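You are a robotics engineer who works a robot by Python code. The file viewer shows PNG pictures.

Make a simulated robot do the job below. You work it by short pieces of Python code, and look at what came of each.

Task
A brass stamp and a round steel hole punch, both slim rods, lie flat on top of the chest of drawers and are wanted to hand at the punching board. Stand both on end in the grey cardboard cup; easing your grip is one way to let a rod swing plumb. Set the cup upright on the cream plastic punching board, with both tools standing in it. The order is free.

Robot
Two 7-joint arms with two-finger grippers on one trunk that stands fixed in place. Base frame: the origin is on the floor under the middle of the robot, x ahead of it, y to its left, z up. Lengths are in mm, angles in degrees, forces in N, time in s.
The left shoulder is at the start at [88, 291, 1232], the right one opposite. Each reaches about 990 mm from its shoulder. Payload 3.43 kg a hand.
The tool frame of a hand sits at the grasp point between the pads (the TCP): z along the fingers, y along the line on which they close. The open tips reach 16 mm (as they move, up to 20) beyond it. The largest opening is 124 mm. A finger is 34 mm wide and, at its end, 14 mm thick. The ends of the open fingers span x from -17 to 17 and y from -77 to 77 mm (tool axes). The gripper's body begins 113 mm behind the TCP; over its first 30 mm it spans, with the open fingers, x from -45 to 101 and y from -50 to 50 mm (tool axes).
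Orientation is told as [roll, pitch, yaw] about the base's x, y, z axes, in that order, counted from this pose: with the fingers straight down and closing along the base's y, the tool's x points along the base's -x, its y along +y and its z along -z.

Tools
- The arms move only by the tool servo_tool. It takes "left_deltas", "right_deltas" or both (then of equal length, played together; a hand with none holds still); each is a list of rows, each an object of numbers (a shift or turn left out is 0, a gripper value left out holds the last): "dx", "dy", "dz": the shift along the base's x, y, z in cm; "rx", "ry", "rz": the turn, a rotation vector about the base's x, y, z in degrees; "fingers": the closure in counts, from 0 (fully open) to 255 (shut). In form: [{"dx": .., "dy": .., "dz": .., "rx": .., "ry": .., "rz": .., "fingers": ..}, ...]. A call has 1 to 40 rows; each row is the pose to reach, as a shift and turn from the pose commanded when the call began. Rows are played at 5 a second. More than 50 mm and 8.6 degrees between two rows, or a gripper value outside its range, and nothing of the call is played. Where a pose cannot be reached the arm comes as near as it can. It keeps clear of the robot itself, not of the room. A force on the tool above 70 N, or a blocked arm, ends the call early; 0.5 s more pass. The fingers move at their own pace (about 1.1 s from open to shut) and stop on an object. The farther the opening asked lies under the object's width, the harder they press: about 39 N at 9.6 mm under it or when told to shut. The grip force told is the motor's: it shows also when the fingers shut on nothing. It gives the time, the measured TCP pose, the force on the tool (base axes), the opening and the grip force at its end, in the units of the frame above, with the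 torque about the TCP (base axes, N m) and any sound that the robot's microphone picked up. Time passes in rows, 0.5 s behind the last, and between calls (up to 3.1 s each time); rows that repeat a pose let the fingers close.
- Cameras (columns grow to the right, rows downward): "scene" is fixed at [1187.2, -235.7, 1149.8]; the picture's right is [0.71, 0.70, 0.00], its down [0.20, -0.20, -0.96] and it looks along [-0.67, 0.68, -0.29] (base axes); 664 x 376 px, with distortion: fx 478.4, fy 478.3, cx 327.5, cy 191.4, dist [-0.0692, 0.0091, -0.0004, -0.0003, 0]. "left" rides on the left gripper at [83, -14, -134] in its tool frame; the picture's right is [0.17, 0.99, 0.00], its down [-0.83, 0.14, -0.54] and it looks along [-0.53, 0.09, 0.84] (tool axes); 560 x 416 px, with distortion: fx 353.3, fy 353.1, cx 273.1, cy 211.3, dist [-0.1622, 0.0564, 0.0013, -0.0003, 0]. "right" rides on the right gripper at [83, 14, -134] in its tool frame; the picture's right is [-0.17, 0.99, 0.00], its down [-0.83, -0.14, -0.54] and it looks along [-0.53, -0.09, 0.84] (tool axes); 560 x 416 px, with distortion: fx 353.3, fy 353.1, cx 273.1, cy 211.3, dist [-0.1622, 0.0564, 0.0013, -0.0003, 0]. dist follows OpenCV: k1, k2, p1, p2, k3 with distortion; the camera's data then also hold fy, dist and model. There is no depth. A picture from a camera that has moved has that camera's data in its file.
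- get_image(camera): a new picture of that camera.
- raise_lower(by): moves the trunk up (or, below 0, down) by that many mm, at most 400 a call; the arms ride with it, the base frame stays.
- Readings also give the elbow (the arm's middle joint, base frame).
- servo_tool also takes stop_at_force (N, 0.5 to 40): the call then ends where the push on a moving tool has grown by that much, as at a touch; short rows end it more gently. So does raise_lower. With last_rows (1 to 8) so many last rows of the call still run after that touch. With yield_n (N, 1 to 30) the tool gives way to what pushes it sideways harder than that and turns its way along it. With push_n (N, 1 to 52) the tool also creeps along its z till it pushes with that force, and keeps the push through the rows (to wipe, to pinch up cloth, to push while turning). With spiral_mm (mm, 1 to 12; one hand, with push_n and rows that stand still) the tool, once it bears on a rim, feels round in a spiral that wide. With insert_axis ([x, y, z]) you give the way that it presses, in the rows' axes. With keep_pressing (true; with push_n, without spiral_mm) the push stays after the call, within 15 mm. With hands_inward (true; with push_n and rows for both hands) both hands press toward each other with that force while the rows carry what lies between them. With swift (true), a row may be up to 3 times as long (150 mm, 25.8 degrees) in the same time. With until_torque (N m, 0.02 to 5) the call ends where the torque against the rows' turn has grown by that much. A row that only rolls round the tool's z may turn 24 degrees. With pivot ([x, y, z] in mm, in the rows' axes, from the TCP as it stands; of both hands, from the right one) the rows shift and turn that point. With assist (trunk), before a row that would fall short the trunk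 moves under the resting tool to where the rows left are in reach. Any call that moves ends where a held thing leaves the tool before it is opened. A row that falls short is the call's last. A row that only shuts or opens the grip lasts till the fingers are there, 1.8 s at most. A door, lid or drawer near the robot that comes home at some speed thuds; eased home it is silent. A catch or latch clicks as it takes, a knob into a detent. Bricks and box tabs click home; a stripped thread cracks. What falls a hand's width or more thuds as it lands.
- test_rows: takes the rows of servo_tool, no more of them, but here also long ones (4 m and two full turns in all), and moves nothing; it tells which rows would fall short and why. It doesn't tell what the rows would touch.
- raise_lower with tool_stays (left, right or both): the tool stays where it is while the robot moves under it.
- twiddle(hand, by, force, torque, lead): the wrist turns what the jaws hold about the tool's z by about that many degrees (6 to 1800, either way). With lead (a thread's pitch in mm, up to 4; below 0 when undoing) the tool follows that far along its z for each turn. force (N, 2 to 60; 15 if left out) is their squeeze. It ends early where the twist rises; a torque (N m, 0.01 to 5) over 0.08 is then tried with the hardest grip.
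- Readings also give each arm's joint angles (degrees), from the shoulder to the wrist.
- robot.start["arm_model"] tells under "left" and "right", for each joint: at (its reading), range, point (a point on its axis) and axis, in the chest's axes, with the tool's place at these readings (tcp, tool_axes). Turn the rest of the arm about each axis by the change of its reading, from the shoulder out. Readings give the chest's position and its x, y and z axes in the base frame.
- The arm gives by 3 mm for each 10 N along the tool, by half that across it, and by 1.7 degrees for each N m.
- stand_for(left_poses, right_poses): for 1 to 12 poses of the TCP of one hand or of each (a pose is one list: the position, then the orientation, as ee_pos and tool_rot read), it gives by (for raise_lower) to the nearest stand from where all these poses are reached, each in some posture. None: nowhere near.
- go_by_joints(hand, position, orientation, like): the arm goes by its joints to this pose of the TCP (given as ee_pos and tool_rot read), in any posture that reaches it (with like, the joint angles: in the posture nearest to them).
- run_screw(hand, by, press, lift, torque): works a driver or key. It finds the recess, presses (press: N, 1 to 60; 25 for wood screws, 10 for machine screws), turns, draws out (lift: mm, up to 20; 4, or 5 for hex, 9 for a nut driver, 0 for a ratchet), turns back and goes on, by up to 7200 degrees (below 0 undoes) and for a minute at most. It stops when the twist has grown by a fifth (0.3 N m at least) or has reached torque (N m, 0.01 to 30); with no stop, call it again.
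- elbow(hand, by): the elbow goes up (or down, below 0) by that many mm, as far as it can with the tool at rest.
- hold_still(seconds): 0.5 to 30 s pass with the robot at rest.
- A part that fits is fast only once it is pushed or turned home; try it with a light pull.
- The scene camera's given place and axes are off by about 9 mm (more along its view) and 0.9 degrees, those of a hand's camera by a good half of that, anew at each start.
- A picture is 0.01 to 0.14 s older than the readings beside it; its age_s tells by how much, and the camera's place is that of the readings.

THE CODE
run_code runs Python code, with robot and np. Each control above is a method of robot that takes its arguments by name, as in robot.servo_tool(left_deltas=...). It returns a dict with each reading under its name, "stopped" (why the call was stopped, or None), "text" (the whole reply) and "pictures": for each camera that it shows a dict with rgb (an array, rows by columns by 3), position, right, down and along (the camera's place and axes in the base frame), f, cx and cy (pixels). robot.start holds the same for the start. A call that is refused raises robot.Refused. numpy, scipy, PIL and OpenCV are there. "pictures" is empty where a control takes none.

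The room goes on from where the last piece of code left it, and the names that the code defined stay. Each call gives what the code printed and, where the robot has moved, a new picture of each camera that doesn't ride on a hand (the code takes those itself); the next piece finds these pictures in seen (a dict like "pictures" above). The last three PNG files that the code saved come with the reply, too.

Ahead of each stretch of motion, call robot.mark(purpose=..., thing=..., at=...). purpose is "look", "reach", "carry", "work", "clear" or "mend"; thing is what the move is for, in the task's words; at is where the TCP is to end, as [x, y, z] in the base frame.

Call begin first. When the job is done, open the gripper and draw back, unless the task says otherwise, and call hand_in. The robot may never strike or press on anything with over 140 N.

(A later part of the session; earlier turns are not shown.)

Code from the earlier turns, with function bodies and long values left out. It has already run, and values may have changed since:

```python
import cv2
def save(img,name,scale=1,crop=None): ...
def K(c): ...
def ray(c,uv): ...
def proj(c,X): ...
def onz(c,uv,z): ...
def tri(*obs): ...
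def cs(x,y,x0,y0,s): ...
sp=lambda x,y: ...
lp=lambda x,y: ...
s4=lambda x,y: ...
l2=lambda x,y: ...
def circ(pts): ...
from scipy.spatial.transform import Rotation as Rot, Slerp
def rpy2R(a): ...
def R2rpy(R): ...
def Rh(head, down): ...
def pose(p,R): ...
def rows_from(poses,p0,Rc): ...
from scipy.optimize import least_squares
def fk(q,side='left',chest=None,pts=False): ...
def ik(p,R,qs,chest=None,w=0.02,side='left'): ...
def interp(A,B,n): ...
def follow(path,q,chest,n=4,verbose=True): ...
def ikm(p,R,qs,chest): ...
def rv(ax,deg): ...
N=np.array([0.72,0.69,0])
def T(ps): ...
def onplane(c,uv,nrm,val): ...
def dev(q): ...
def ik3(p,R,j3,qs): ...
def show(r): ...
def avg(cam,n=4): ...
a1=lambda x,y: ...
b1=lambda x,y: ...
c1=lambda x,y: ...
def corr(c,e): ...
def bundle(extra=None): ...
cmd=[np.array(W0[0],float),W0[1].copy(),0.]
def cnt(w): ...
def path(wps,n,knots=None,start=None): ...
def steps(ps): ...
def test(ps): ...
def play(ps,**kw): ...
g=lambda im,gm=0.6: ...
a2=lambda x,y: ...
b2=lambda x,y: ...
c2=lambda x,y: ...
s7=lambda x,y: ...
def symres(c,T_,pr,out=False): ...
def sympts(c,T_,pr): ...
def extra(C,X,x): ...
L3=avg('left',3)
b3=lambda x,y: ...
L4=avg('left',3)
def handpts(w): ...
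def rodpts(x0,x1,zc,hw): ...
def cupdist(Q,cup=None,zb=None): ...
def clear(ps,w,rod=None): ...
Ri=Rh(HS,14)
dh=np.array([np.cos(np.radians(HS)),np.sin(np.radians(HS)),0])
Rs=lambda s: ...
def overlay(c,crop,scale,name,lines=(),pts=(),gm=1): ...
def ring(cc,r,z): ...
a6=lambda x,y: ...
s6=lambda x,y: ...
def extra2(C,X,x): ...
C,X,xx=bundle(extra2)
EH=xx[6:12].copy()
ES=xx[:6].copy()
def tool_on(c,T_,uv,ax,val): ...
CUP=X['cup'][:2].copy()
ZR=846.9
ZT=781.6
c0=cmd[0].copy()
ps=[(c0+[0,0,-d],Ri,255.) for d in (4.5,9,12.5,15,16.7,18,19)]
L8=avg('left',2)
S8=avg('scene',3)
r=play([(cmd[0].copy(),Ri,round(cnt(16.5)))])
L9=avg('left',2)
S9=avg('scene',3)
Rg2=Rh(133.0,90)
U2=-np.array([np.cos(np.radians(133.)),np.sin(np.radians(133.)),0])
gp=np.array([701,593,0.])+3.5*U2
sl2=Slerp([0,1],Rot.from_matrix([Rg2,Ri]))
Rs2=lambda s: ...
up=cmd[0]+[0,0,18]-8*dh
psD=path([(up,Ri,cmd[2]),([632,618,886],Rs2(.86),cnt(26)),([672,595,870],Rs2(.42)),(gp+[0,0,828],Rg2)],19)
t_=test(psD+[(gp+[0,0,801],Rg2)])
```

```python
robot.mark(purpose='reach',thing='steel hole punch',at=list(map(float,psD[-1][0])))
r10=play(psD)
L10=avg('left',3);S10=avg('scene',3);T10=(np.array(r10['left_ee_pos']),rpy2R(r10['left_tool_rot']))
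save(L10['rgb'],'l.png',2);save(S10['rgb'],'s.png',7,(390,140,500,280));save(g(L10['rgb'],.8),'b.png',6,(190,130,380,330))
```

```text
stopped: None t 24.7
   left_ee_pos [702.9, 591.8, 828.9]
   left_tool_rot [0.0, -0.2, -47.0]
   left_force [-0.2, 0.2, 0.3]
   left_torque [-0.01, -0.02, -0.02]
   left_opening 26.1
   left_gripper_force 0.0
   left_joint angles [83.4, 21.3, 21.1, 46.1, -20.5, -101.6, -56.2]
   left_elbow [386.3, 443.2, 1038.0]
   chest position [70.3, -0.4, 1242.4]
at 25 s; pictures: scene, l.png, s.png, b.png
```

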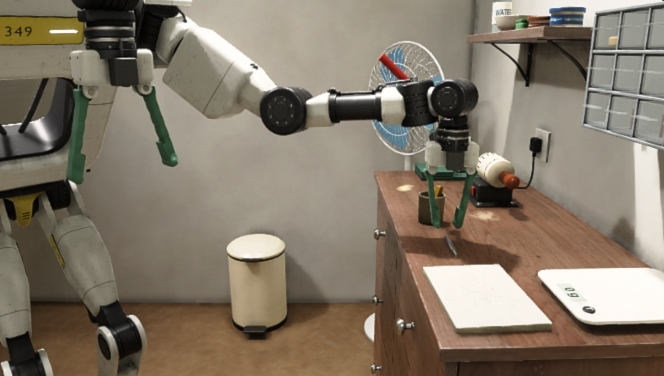

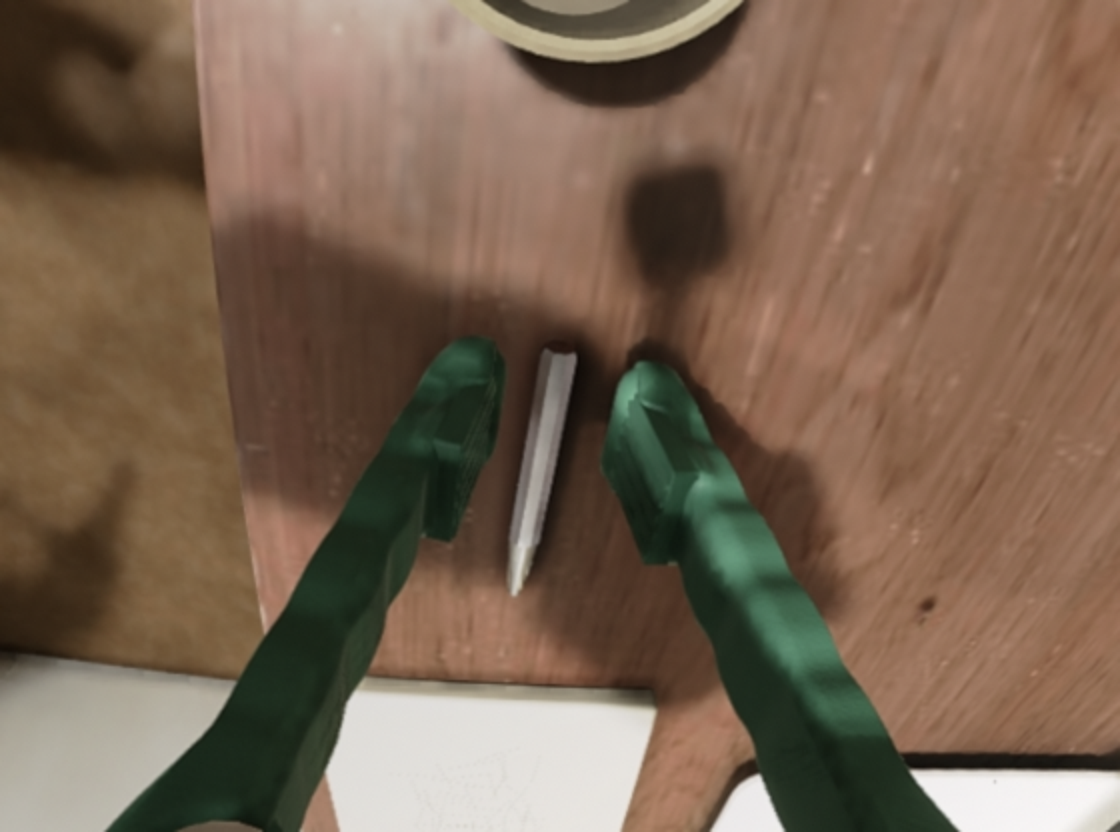

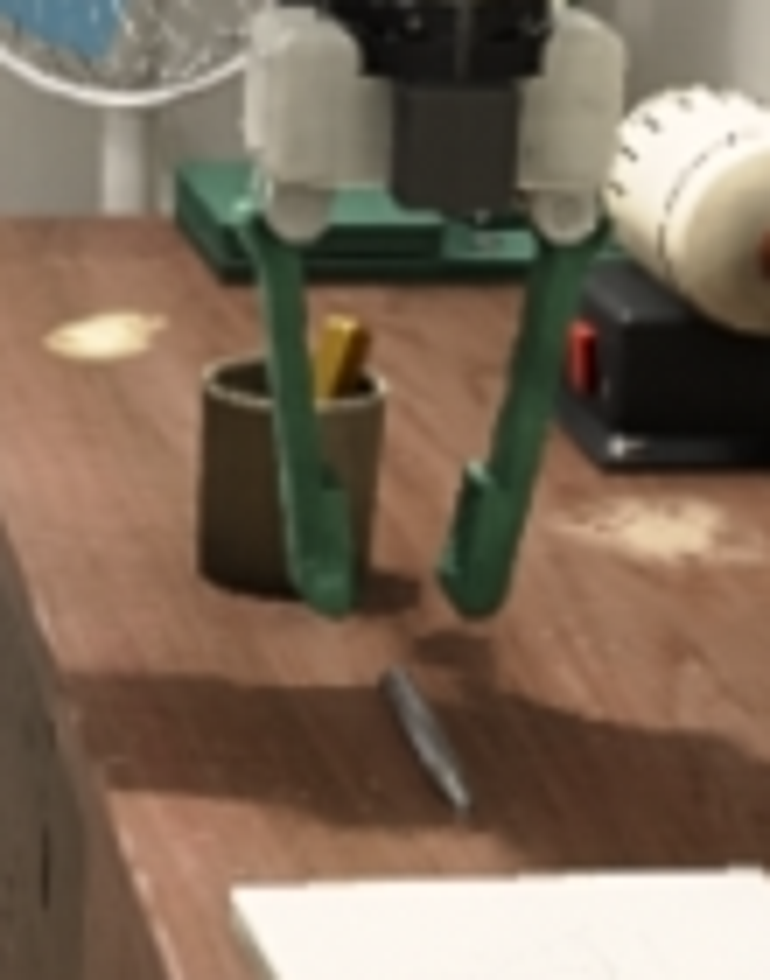

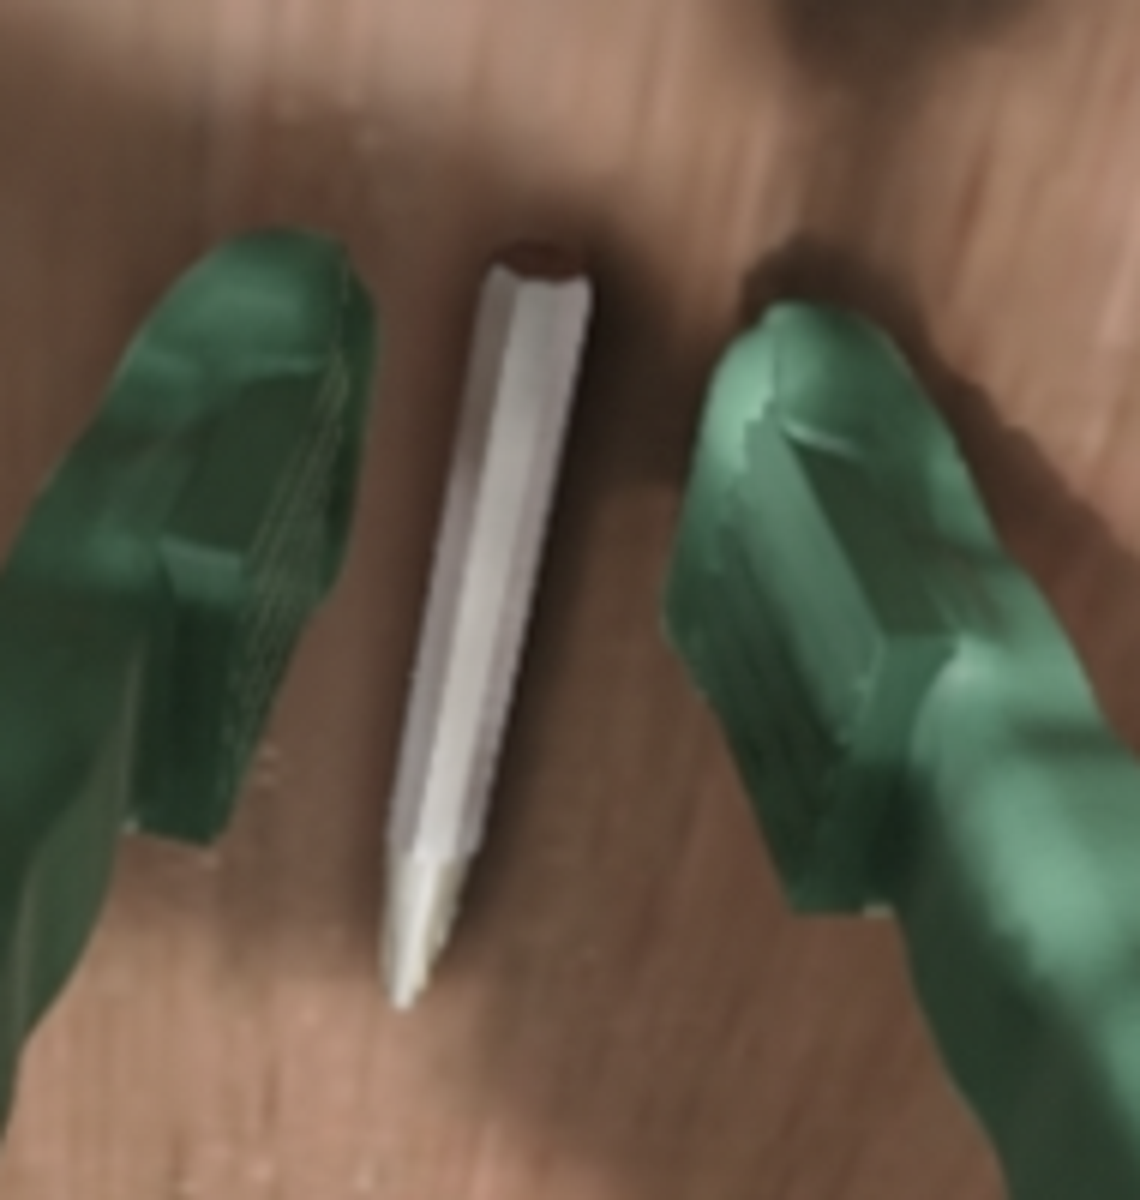

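```python
c=corr(L10,EH);zc=T10[0][2]-ZT-4.8
pp=[tool_on(c,T10,b2(*q),2,zc) for q in [(487,262),(593,274),(386,848),(478,858),(402,1006)]];print(pp)
print([tool_on(c,T10,b2(*q),2,15) for q in [(378,330),(708,385),(340,570),(665,610)]])
print('knot',onz(c,l2(927,604),ZT),X['knot'])
```

```text
[array([ 3.1, -4.7, 42.5]), array([ 3.4,  5. , 42.5]), array([-69. ,  -4.2,  42.5]), array([-68.8,   5.9,  42.5]), array([-93.3,   0.9,  42.5])]
[array([  9.6, -14.4,  15. ]), array([ 8.8, 12. , 15. ]), array([-13.5, -14.5,  15. ]), array([-13.3,  13.1,  15. ])]
knot [876.28022442 639.92478763 781.6       ] [877.08561682 638.95035924 781.56211963]
at 25 s; pictures: none, as the robot has not moved
```

```python
c0=cmd[0].copy()+1.5*N
ps=[(np.r_[c0[:2],z],Rg2,round(cnt(18))) for z in (822,816,811,807,804,802,800.7,799.7,798.8)]
robot.mark(purpose='reach',thing='steel hole punch',at=list(map(float,ps[-1][0])))
r11=play(ps,stop_at_force=2.0)
L11=avg('left',3);S11=avg('scene',3);T11=(np.array(r11['left_ee_pos']),rpy2R(r11['left_tool_rot']))
save(S11['rgb'],'s.png',10,(410,180,490,270));save(g(L11['rgb'],.8),'b.png',6,(190,160,380,360))
```

```text
stopped: None t 26.8
   left_ee_pos [705.4, 591.6, 799.7]
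   left_tool_rot [0.0, -0.2, -47.0]
   left_force [0.0, -0.7, -0.3]
   left_torque [0.0, 0.01, -0.03]
   left_opening 18.2
   left_gripper_force 0.1
   left_joint angles [83.1, 22.0, 19.6, 41.6, -19.8, -96.7, -56.3]
   left_elbow [382.2, 444.5, 1035.7]
   chest position [70.3, -0.3, 1242.4]
at 27 s; pictures: scene, s.png, b.png
```

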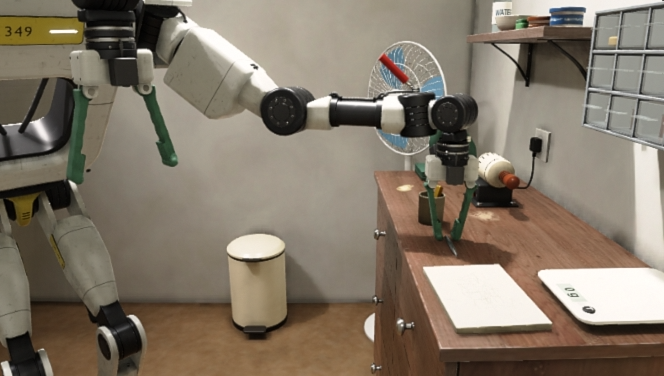

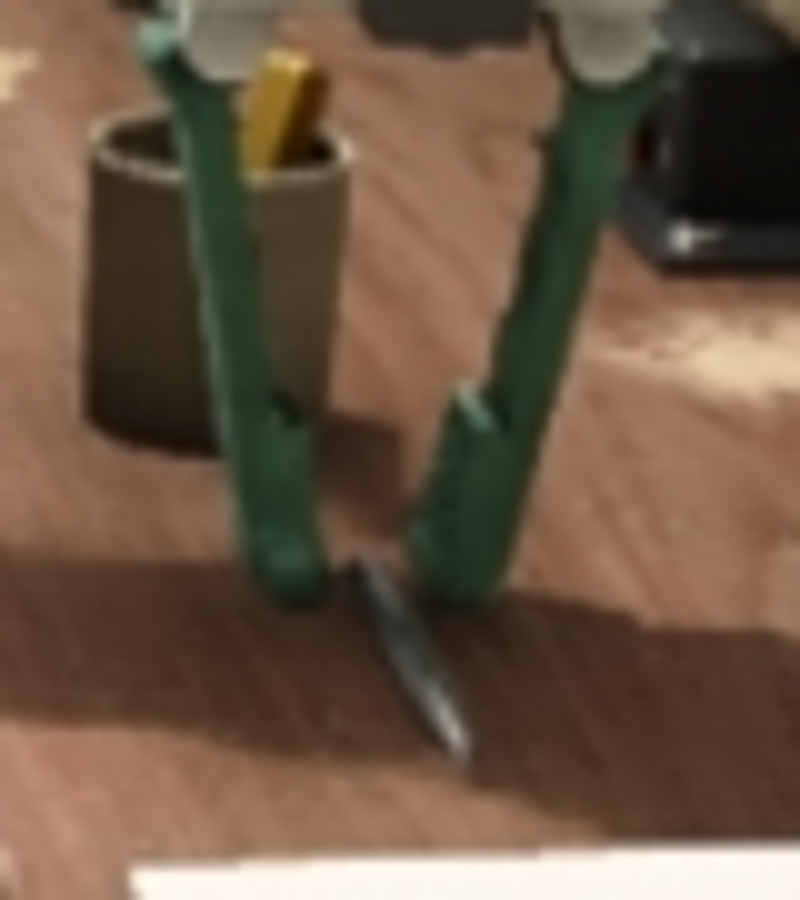

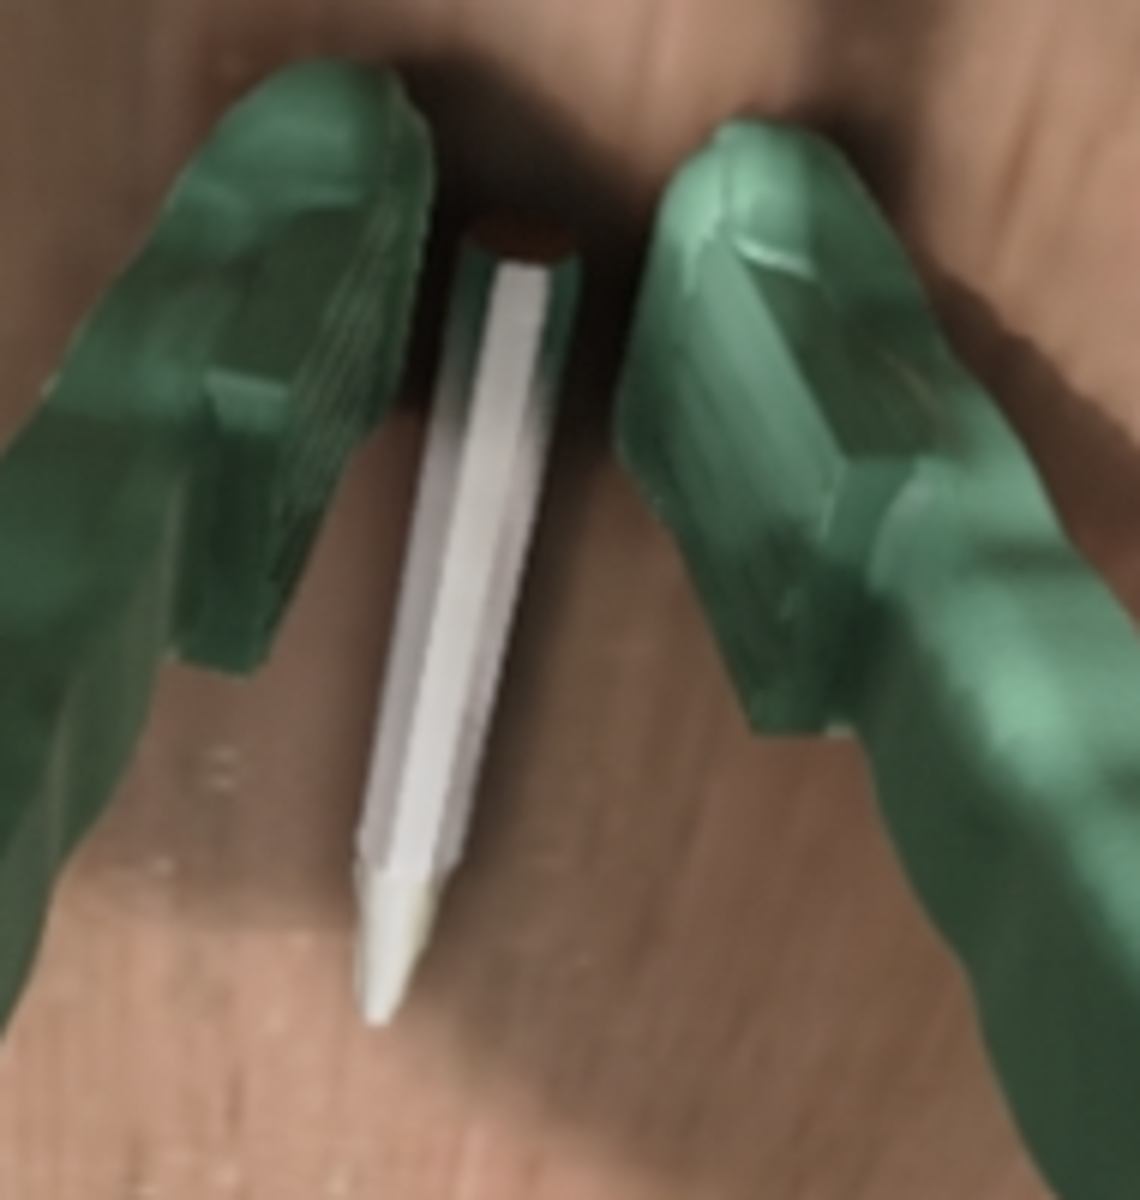

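```python
c0=cmd[0].copy()
ps=[(c0-[0,0,d],Rg2,cmd[2]) for d in (0.9,1.7,2.4,3.0)]
robot.mark(purpose='reach',thing='steel hole punch',at=list(map(float,ps[-1][0])))
r=robot.servo_tool(left_deltas=rows_from([p[:2] for p in ps],cmd[0],cmd[1]),stop_at_force=1.8);show(r)
cmd[0]=c0+[0,0,r['left_ee_pos'][2]-799.7] if r['stopped'] else ps[-1][0]
```

```text
stopped: stopped in row 4 (left hand): the force on the tool changed by as much as was asked; the commanded pose now lies on the row's line, as far along as the tool got t 28.1
   left_ee_pos [704.8, 590.5, 797.3]
   left_tool_rot [0.0, -0.2, -47.0]
   left_force [0.4, 0.6, 0.2]
   left_torque [-0.02, -0.01, -0.02]
   left_opening 18.2
   left_gripper_force 0.1
   left_joint angles [83.1, 22.0, 19.5, 41.3, -19.8, -96.5, -56.3]
   left_elbow [382.2, 444.5, 1035.7]
   chest position [70.2, -0.4, 1242.4]
at 28 s; pictures: scene
```

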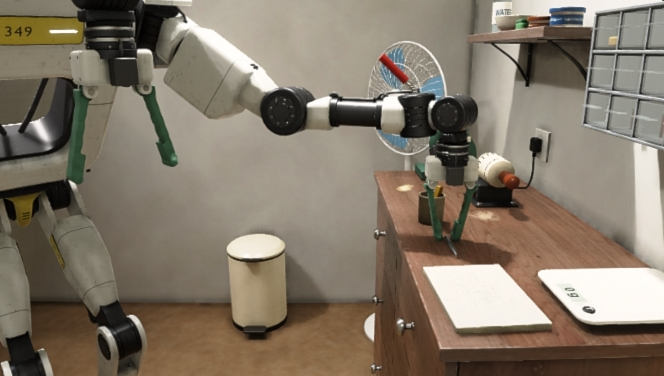

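```python
c0=cmd[0].copy()+0.6*N
robot.mark(purpose='reach',thing='steel hole punch',at=list(map(float,c0)))
r12=play([(c0,Rg2,229),(c0,Rg2,241),(c0,Rg2,255)])
L12=avg('left',2);T12=(np.array(r12['left_ee_pos']),rpy2R(r12['left_tool_rot']))
save(g(L12['rgb'],.8),'a.png',5,(190,160,380,360))
if 7<r12['left_opening']<12:
    robot.mark(purpose='carry',thing='steel hole punch',at=list(map(float,c0+[0,0,30])))
    r13=play(path([(c0+[-2,0,30],Rg2)],3))
    L13=avg('left',3);S13=avg('scene',3);T13=(np.array(r13['left_ee_pos']),rpy2R(r13['left_tool_rot']))
    save(S13['rgb'],'s.png',10,(410,180,490,270));save(g(L13['rgb'],.8),'b.png',5,(190,160,380,360))
```

```text
stopped: None t 34.0
   left_ee_pos [704.3, 592.5, 799.5]
   left_tool_rot [0.0, -0.2, -47.0]
   left_force [-0.2, 0.7, 2.7]
   left_torque [-0.02, -0.01, 0.03]
   left_opening 8.1
   left_gripper_force 5.3
   left_joint angles [83.2, 22.1, 19.6, 41.4, -19.8, -96.6, -56.4]
   left_elbow [382.0, 445.8, 1038.1]
   chest position [70.1, -0.5, 1242.4]
stopped: None t 35.2
   left_ee_pos [702.1, 592.6, 827.3]
   left_tool_rot [-0.1, 0.3, -47.0]
   left_force [-0.4, -0.4, -0.5]
   left_torque [0.04, -0.02, -0.01]
   left_opening 6.8
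   left_gripper_force 0.0
   left_joint angles [83.3, 21.6, 20.8, 46.1, -20.9, -101.6, -55.9]
   left_elbow [386.0, 443.6, 1036.0]
   chest position [70.4, -0.4, 1242.4]
at 35 s; pictures: scene, a.png, s.png, b.png
```

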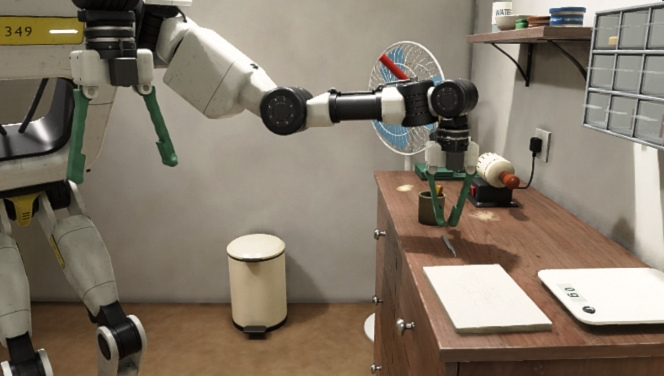

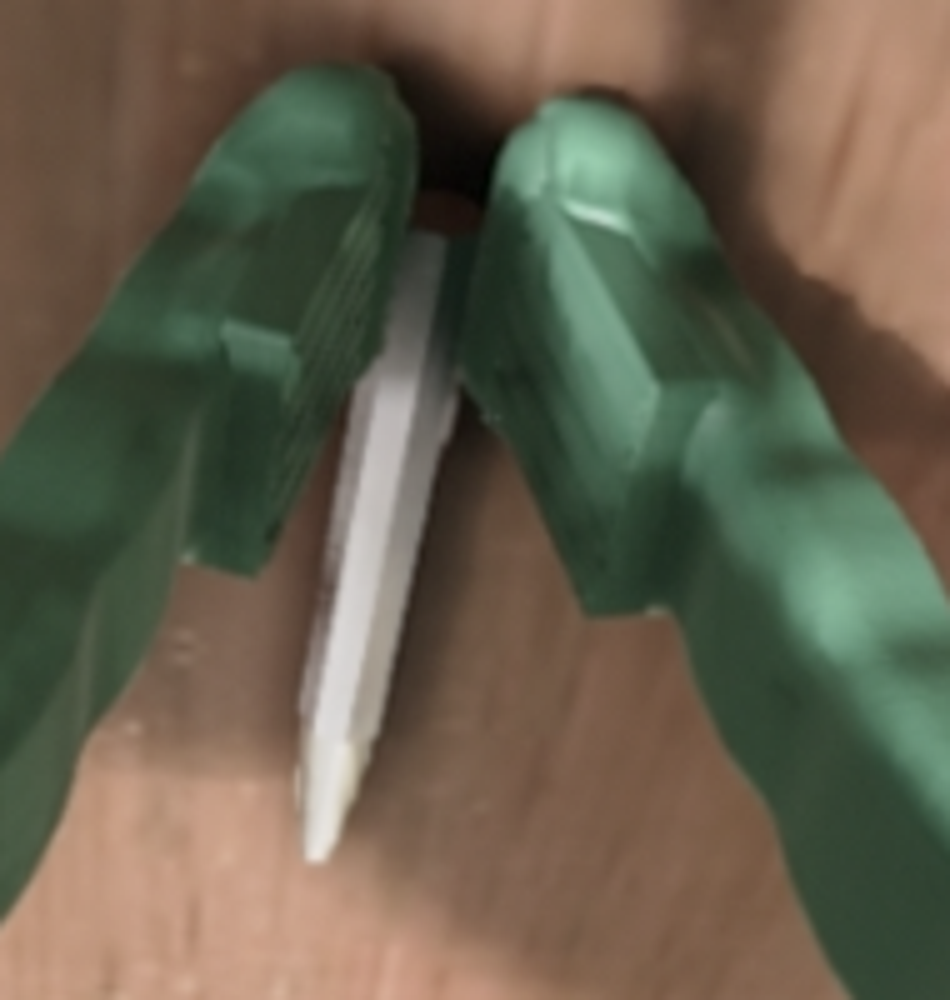

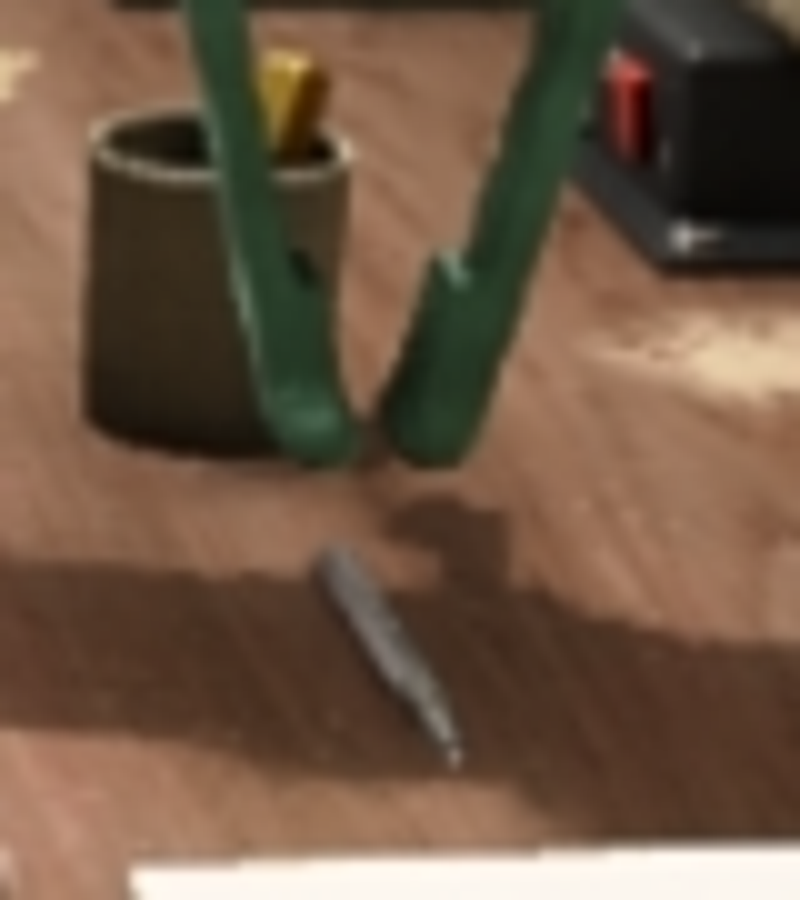

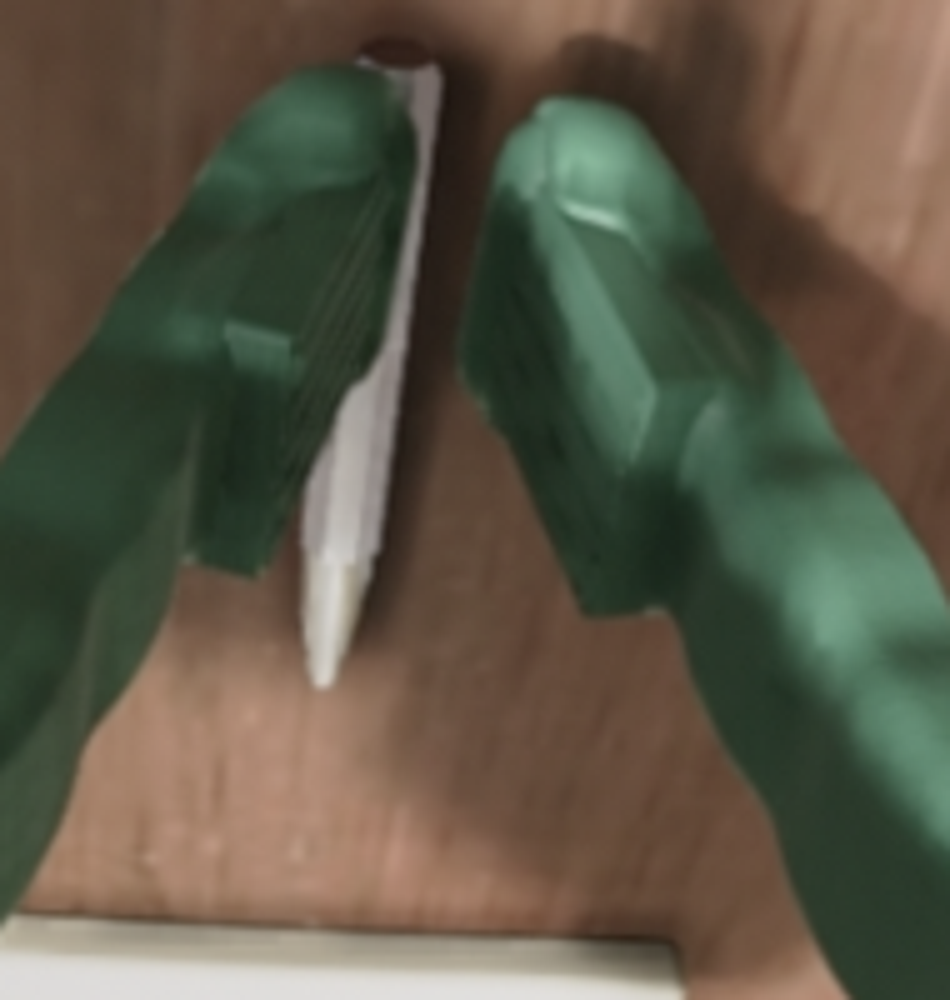

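```python
print(r['text']);print('-----');print(r12['text']);print('-----');print(r13['text'])
print(rows_from([(c0,Rg2,229),(c0,Rg2,241),(c0,Rg2,255)],c0-0.6*N,Rg2))
```

```text
t: 28.1
left_ee_pos: [704.8, 590.5, 797.3]
left_tool_rot: [0.0, -0.2, -47.0]
left_force: [0.4, 0.6, 0.2]
left_torque: [-0.02, -0.01, -0.02]
left_opening: 18.2
left_gripper_force: 0.1
left_joint angles: [83.1, 22.0, 19.5, 41.3, -19.8, -96.5, -56.3]
left_elbow: [382.2, 444.5, 1035.7]
right_ee_pos: [511.9, 22.4, 1008.0]
right_tool_rot: [-0.1, 0.0, 0.0]
right_force: [-0.3, -0.2, 0.0]
right_torque: [0.01, 0.02, 0.03]
right_opening: 123.8
right_gripper_force: 0.1
right_joint angles: [151.0, -2.9, -110.9, 94.0, -65.5, 27.8, -172.5]
right_elbow: [428.6, -241.9, 1407.9]
left joints allow a turn about the tool's z of: [150.0, -290.0]
trunk travel left (down, up): [-387.0, 204.0]
chest position: [70.2, -0.4, 1242.4]
chest axes: [[0.8523, 0.0, -0.523], [0.0, 1.0, 0.0001], [0.523, 0.0, 0.8523]]
stopped in row 4 (left hand): the force on the tool changed by as much as was asked; the commanded pose now lies on the row's line, as far along as the tool got
-----
t: 34.0
left_ee_pos: [704.3, 592.5, 799.5]
left_tool_rot: [0.0, -0.2, -47.0]
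left_force: [-0.2, 0.7, 2.7]
left_mean force: [0.48, 0.28, 2.7]
left_torque: [-0.02, -0.01, 0.03]
left_opening: 8.1
left_gripper_force: 5.3
left_joint angles: [83.2, 22.1, 19.6, 41.4, -19.8, -96.6, -56.4]
left_elbow: [382.0, 445.8, 1038.1]
right_ee_pos: [511.8, 22.3, 1008.1]
right_tool_rot: [-0.1, 0.0, 0.0]
right_force: [-0.1, -0.1, -0.5]
right_mean force: [0.14, -0.04, -0.06]
right_torque: [0.02, 0.01, -0.03]
right_opening: 123.8
right_gripper_force: 0.2
right_joint angles: [151.0, -2.9, -110.9, 94.0, -65.5, 27.8, -172.5]
right_elbow: [428.6, -241.9, 1407.9]
left joints allow a turn about the tool's z of: [150.0, -290.0]
trunk travel left (down, up): [-387.0, 204.0]
chest position: [70.1, -0.5, 1242.4]
chest axes: [[0.8524, 0.0001, -0.5229], [0.0, 1.0, 0.0002], [0.5229, -0.0001, 0.8524]]
-----
t: 35.2
left_ee_pos: [702.1, 592.6, 827.3]
left_tool_rot: [-0.1, 0.3, -47.0]
left_force: [-0.4, -0.4, -0.5]
left_torque: [0.04, -0.02, -0.01]
left_opening: 6.8
left_gripper_force: 0.0
left_joint angles: [83.3, 21.6, 20.8, 46.1, -20.9, -101.6, -55.9]
left_elbow: [386.0, 443.6, 1036.0]
right_ee_pos: [512.0, 22.4, 1008.0]
right_tool_rot: [-0.1, 0.0, 0.0]
right_force: [0.4, 0.9, 0.6]
right_torque: [0.02, 0.04, 0.02]
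right_opening: 123.8
right_gripper_force: 0.1
right_joint angles: [151.0, -2.9, -110.9, 94.0, -65.5, 27.8, -172.5]
right_elbow: [428.6, -241.9, 1407.9]
left joints allow a turn about the tool's z of: [150.0, -300.0]
trunk travel left (down, up): [-387.0, 204.0]
chest position: [70.4, -0.4, 1242.4]
chest axes: [[0.8523, 0.0, -0.5231], [0.0, 1.0, 0.0], [0.5231, 0.0, 0.8523]]
[{'dx': 0.04320000000000164, 'dy': 0.04139999999999873, 'dz': 0.0, 'rx': 0.0, 'ry': 0.0, 'rz': 0.0, 'fingers': 229.0}, {'dx': 0.04320000000000164, 'dy': 0.04139999999999873, 'dz': 0.0, 'rx': 0.0, 'ry': 0.0, 'rz': 0.0, 'fingers': 241.0}, {'dx': 0.04320000000000164, 'dy': 0.04139999999999873, 'dz': 0.0, 'rx': 0.0, 'ry': 0.0, 'rz': 0.0, 'fingers': 255.0}]
at 35 s; pictures: none, as the robot has not moved
```

```python
def rect(c,x0=600,x1=900,y0=440,y1=720,res=0.5,z=None):
    z=ZT if z is None else z
    xs=np.arange(x0,x1,res);ys=np.arange(y0,y1,res);G=np.stack(np.meshgrid(xs,ys),-1).reshape(-1,2)
    uv=proj(c,np.c_[G,np.full(len(G),z)]).reshape(len(ys),len(xs),2).astype(np.float32)
    im=cv2.remap(np.asarray(c['rgb'],np.float32),uv[...,0],uv[...,1],cv2.INTER_LINEAR)
    wood=((im[...,0]>im[...,1]*1.15)&(im[...,0]>70)).astype(np.uint8);wood=cv2.erode(wood,np.ones((41,41),np.uint8))
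    gr=np.log(im.mean(2)+5);hp=gr-cv2.GaussianBlur(gr,(0,0),5)
    return hp.astype(np.float32),wood,xs,ys
def relpose(ca,cb):
    A,ma,xs,ys=rect(ca);B,mb,_,_=rect(cb);m=ma&mb
    pts=cv2.goodFeaturesToTrack(cv2.GaussianBlur(A,(0,0),1),150,0.01,15,mask=m,blockSize=15)[:,0].astype(int)
    Pw=[];uv=[]
    for x,y in pts:
        if min(x,y)<26 or x>len(xs)-27 or y>len(ys)-27: continue
        s=cv2.matchTemplate(B[y-24:y+25,x-24:x+25],A[y-15:y+16,x-15:x+16],cv2.TM_CCOEFF_NORMED);_,mx,_,(i,j)=cv2.minMaxLoc(s)
        if mx<0.75 or i in(0,18) or j in(0,18): continue
        di=(s[j,i-1]-s[j,i+1])/(2*(s[j,i-1]-2*mx+s[j,i+1]));dj=(s[j-1,i]-s[j+1,i])/(2*(s[j-1,i]-2*mx+s[j+1,i]))
        Pw.append([xs[x],ys[y],ZT]);uv.append(proj(cb,[xs[x]+(i+di-9)*.5,ys[y]+(j+dj-9)*.5,ZT])[0])
    Pw=np.array(Pw);uv=np.array(uv)
    s=least_squares(lambda e:np.r_[(proj(corr(cb,e),Pw)-uv).ravel()/.3,e[3:]/0.1],np.zeros(6),loss='soft_l1')
    return len(Pw),(corr(cb,s.x)['position']-cb['position']).round(2),s.x[3:].round(2)
for nm,cc in (('L10',L10),('L12',L12),('L13',L13),('L3',L3),('L4',L4)): print(nm,'true minus read, relative to L11',relpose(corr(L11,EH),corr(cc,EH)))
b13=lambda x,y:cs(x,y,190,160,5);c=corr(L13,EH)
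print([onz(c,b13(*q),ZT+4.8).round(1)[:2] for q in [(356,58),(443,64),(302,545),(380,552),(322,686)]])
```

```text
L10 true minus read, relative to L11 (102, array([-0.31, -1.53,  1.64]), array([ 0.05, -0.03,  0.09]))
L12 true minus read, relative to L11 (131, array([ 1.  , -0.35,  0.85]), array([-0.01, -0.12, -0.01]))
L13 true minus read, relative to L11 (105, array([-0.67, -0.56,  1.25]), array([-0.06, -0.05,  0.09]))
L3 true minus read, relative to L11 (78, array([ 0.9 , -1.08,  1.01]), array([ 0.09, -0.02, -0.01]))
L4 true minus read, relative to L11 (82, array([ 0.33, -0.44,  1.23]), array([0.01, 0.02, 0.03]))
[array([691.4, 589.5]), array([697.7, 596.5]), array([741.8, 540.1]), array([749. , 547.4]), array([763.6, 525.6])]
at 35 s; pictures: none, as the robot has not moved
```

```python
H2=135.7;Rg2=Rh(H2,90);U2=-np.array([np.cos(np.radians(H2)),np.sin(np.radians(H2)),0]);N2=Rg2[:,1]
gp=np.array([694.55,593,0.])+6*U2+0.8*N2
ps=path([(gp+[0,0,816],Rg2),(gp+[0,0,801],Rg2)],6);ps=[(p[0],p[1],round(cnt(21))) for p in ps]
print([p[0].round(1) for p in ps])
robot.mark(purpose='mend',thing='steel hole punch',at=list(map(float,gp+[0,0,797])))
r14=play(ps)
L14=avg('left',3);T14=(np.array(r14['left_ee_pos']),rpy2R(r14['left_tool_rot']))
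save(g(L14['rgb'],.8),'b.png',6,(190,160,380,360))
print(relpose(corr(L11,EH),corr(L14,EH)))
```

```text
[array([701.9, 591.1, 824.8]), array([700.2, 589.9, 821. ]), array([699.4, 589.4, 816.4]), array([699.4, 589.4, 811.1]), array([699.4, 589.4, 804.7]), array([699.4, 589.4, 801. ])]
stopped: None t 36.8
   left_ee_pos [699.3, 590.4, 801.6]
   left_tool_rot [0.1, 0.1, -44.3]
   left_force [0.3, 0.1, -0.4]
   left_torque [0.01, -0.01, 0.0]
   left_opening 20.4
   left_gripper_force 0.1
   left_joint angles [81.8, 21.4, 20.2, 44.6, -19.4, -98.6, -54.1]
   left_elbow [381.9, 443.3, 1030.1]
   chest position [70.3, -0.3, 1242.4]
(116, array([ 1.32, -0.77, -0.39]), array([-0.03, -0.11,  0.05]))
at 37 s; pictures: scene, b.png
```

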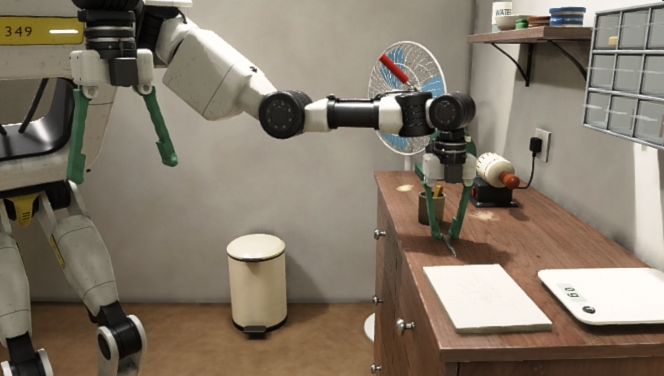

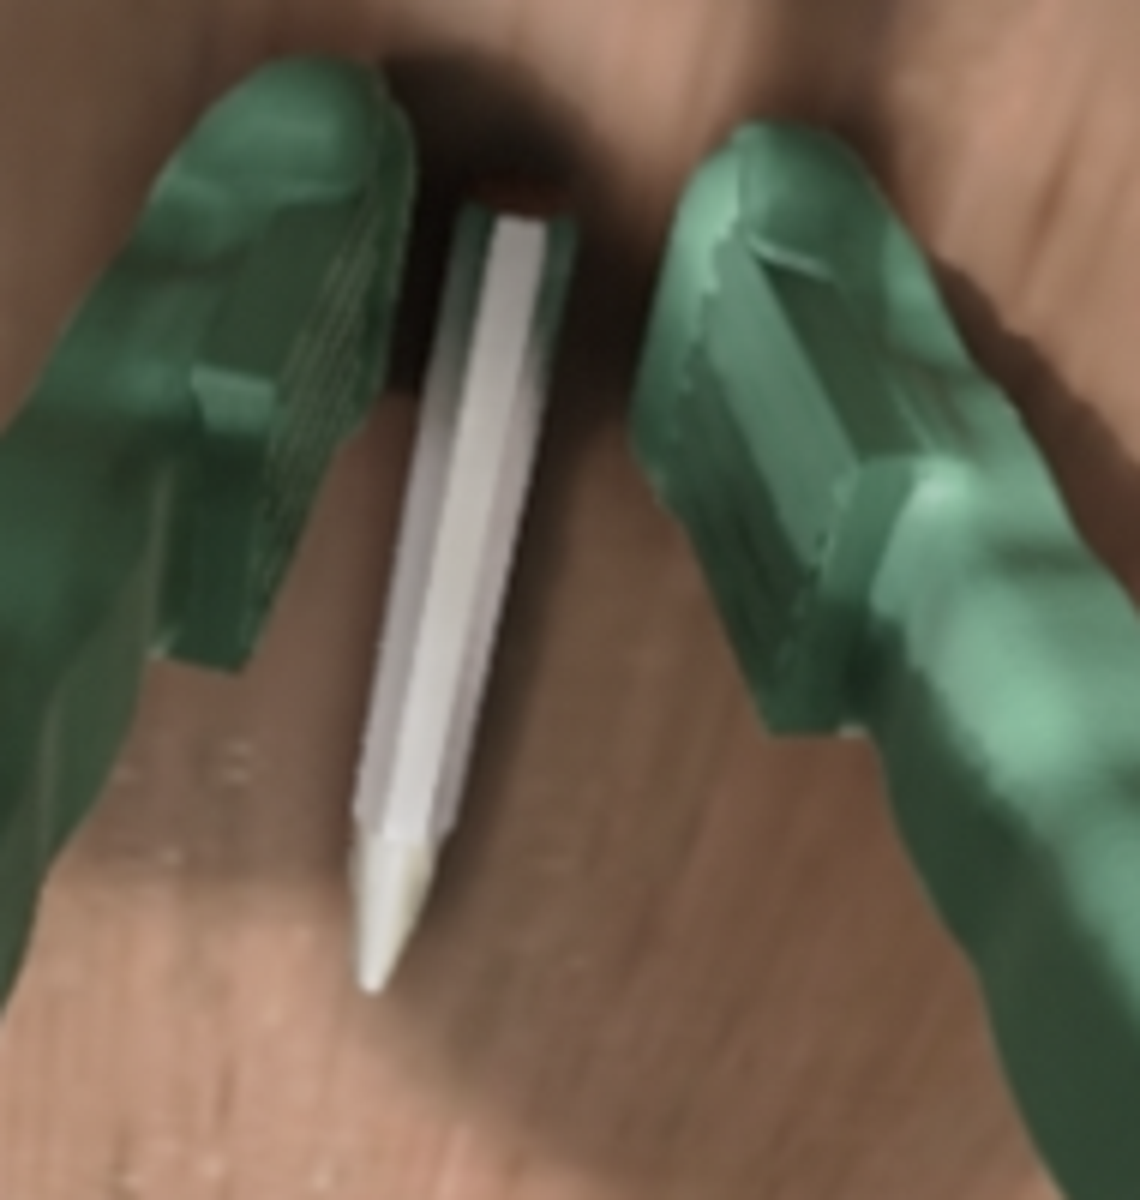

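```python
c=corr(L14,EH)
print('lips',[tool_on(c,T14,b3(*q),2,9.5) for q in [(413,190),(674,225),(386,350),(638,385)]])
print('rod',[tool_on(c,T14,b3(*q),2,14) for q in [(462,208),(579,224),(428,360),(546,378),(355,812),(456,825),(372,992)]])
c=corr(L11,EH)
print('before: lips',[tool_on(c,T11,b3(*q),2,9.5) for q in [(434,195),(657,225),(405,352),(622,385)]])
print('rod',[tool_on(c,T11,b3(*q),2,12.3) for q in [(463,236),(583,252),(358,838),(462,855),(376,1022)]])
```

```text
lips [array([  9.1, -11.7,   9.5]), array([9.2, 9. , 9.5]), array([ -6.1, -11.7,   9.5]), array([-6.3,  9.2,  9.5])]
rod [array([ 5.5, -7.3, 14. ]), array([ 5.5,  2.2, 14. ]), array([-9.6, -7.9, 14. ]), array([-9.8,  2.2, 14. ]), array([-64.2,  -7.2,  14. ]), array([-64.4,   2.9,  14. ]), array([-91.3,  -2.1,  14. ])]
before: lips [array([  9.1, -10.8,   9.5]), array([9.1, 6.7, 9.5]), array([ -5.7, -11. ,   9.5]), array([-6.2,  6.9,  9.5])]
rod [array([ 4.1, -7.8, 12.3]), array([ 4.2,  1.9, 12.3]), array([-65.2,  -7.5,  12.3]), array([-66. ,   2.9,  12.3]), array([-93.1,  -2.2,  12.3])]
at 37 s; pictures: none, as the robot has not moved
```

```python
c0=cmd[0]-1.0*N2
f0=cmd[2]
ps=[(np.r_[c0[:2],799],Rg2,f0),(np.r_[c0[:2],797.2],Rg2,f0),(np.r_[c0[:2],795.8],Rg2,f0),(np.r_[c0[:2],795.8],Rg2,250)]
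robot.mark(purpose='mend',thing='steel hole punch',at=list(map(float,ps[-1][0])))
r15=play(ps)
L15=avg('left',3);T15=(np.array(r15['left_ee_pos']),rpy2R(r15['left_tool_rot']))
save(g(L15['rgb'],.8),'b.png',6,(190,160,380,360))
print(relpose(corr(L11,EH),corr(L15,EH)))
```

```text
stopped: None t 38.0
   left_ee_pos [698.8, 588.3, 798.4]
   left_tool_rot [0.2, 0.0, -44.3]
   left_force [1.3, 0.6, 2.2]
   left_torque [-0.02, -0.04, 0.01]
   left_opening 7.9
   left_gripper_force 15.4
   left_joint angles [81.4, 21.2, 20.3, 44.9, -19.4, -98.2, -54.0]
   left_elbow [380.1, 439.9, 1026.1]
   chest position [70.1, -0.5, 1242.4]
(111, array([1.06, 0.32, 0.53]), array([-0.07, -0.1 , -0.01]))
at 38 s; pictures: scene, b.png
```

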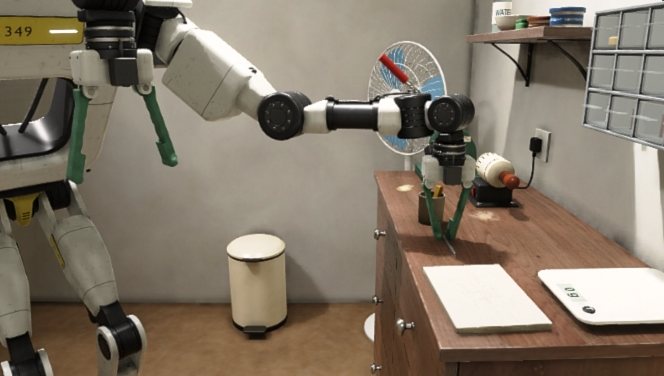

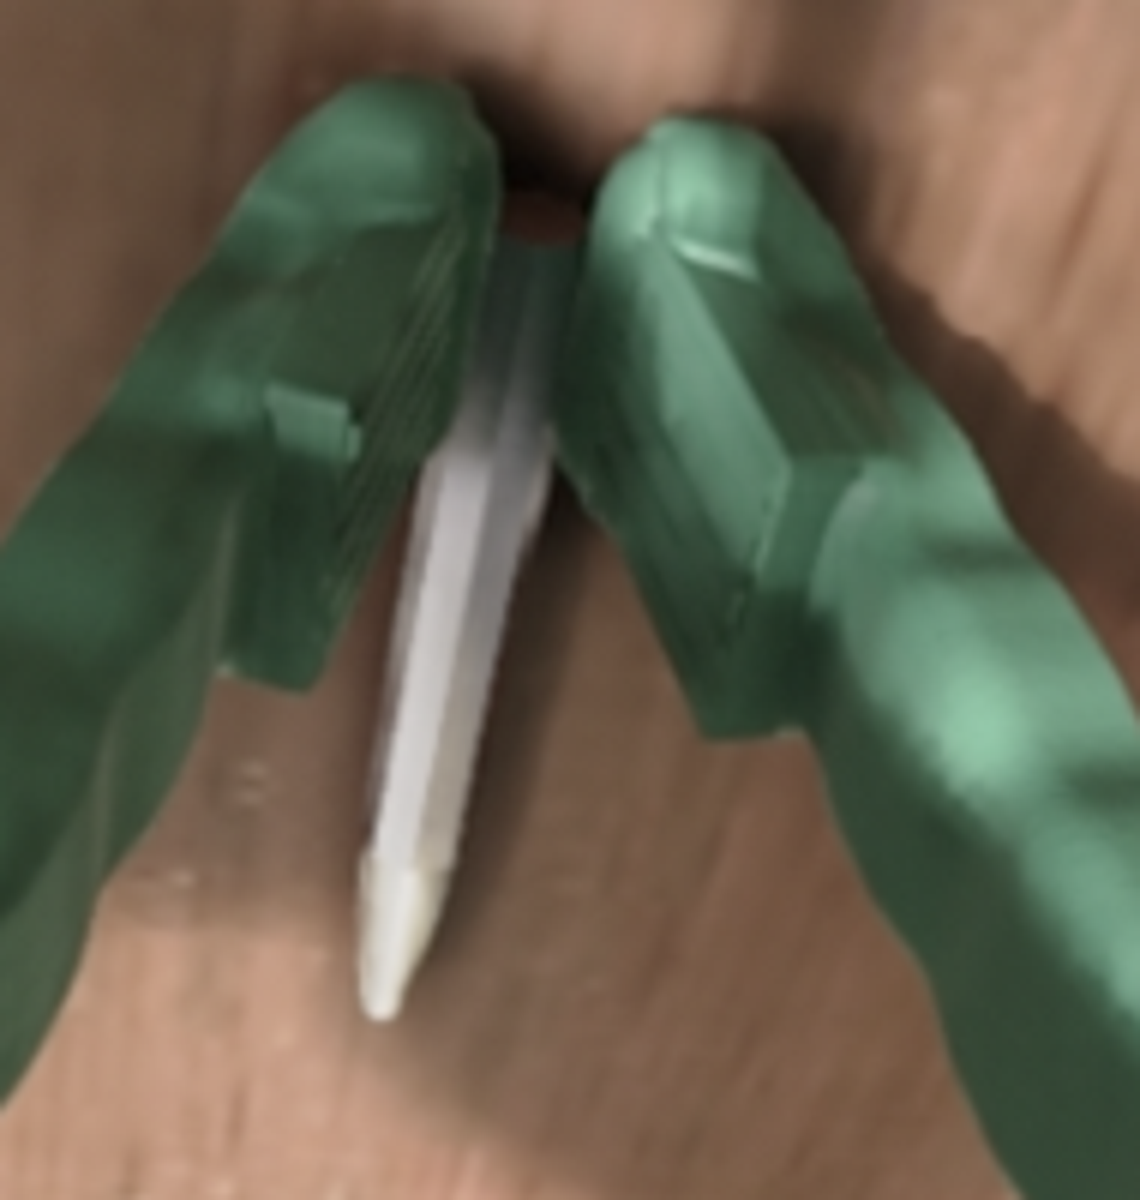

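```python
c0=cmd[0].copy()
robot.mark(purpose='carry',thing='steel hole punch',at=list(map(float,c0+[0,0,20])))
r16=play(path([(c0+[0,0,20],Rg2)],3))
L16=avg('left',3);S16=avg('scene',3);T16=(np.array(r16['left_ee_pos']),rpy2R(r16['left_tool_rot']))
save(S16['rgb'],'s.png',10,(410,180,490,270));save(g(L16['rgb'],.8),'b.png',6,(190,160,380,360))
```

```text
STOPPED t: 39.0
left_ee_pos: [697.4, 588.4, 816.5]
left_tool_rot: [0.2, -0.1, -44.2]
left_force: [-0.1, -0.3, 0.4]
left_torque: [-0.02, 0.0, -0.03]
left_opening: 0.0
left_gripper_force: 4.8
left_joint angles: [81.4, 20.8, 21.5, 48.0, -20.0, -101.3, -53.9]
left_elbow: [375.5, 437.7, 1027.9]
right_ee_pos: [512.0, 22.5, 1008.0]
right_tool_rot: [-0.1, 0.0, 0.0]
right_force: [-0.3, 0.0, 0.2]
right_torque: [-0.01, 0.0, 0.02]
right_opening: 123.8
right_gripper_force: 0.0
right_joint angles: [151.0, -2.9, -110.9, 94.0, -65.5, 27.8, -172.5]
right_elbow: [428.6, -241.9, 1407.9]
left joints allow a turn about the tool's z of: [160.0, -300.0]
trunk travel left (down, up): [-387.0, 204.0]
chest position: [70.3, -0.3, 1242.4]
chest axes: [[0.8523, 0.0, -0.5231], [0.0, 1.0, 0.0], [0.5231, 0.0, 0.8523]]
stopped in row 3 (left hand): the held thing left the tool; the commanded pose is now the measured one
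stopped: stopped in row 3 (left hand): the held thing left the tool; the commanded pose is now the measured one t 39.0
   left_ee_pos [697.4, 588.4, 816.5]
   left_tool_rot [0.2, -0.1, -44.2]
   left_force [-0.1, -0.3, 0.4]
   left_torque [-0.02, 0.0, -0.03]
   left_opening 0.0
   left_gripper_force 4.8
   left_joint angles [81.4, 20.8, 21.5, 48.0, -20.0, -101.3, -53.9]
   left_elbow [375.5, 437.7, 1027.9]
   chest position [70.3, -0.3, 1242.4]
at 39 s; pictures: scene, s.png, b.png
```

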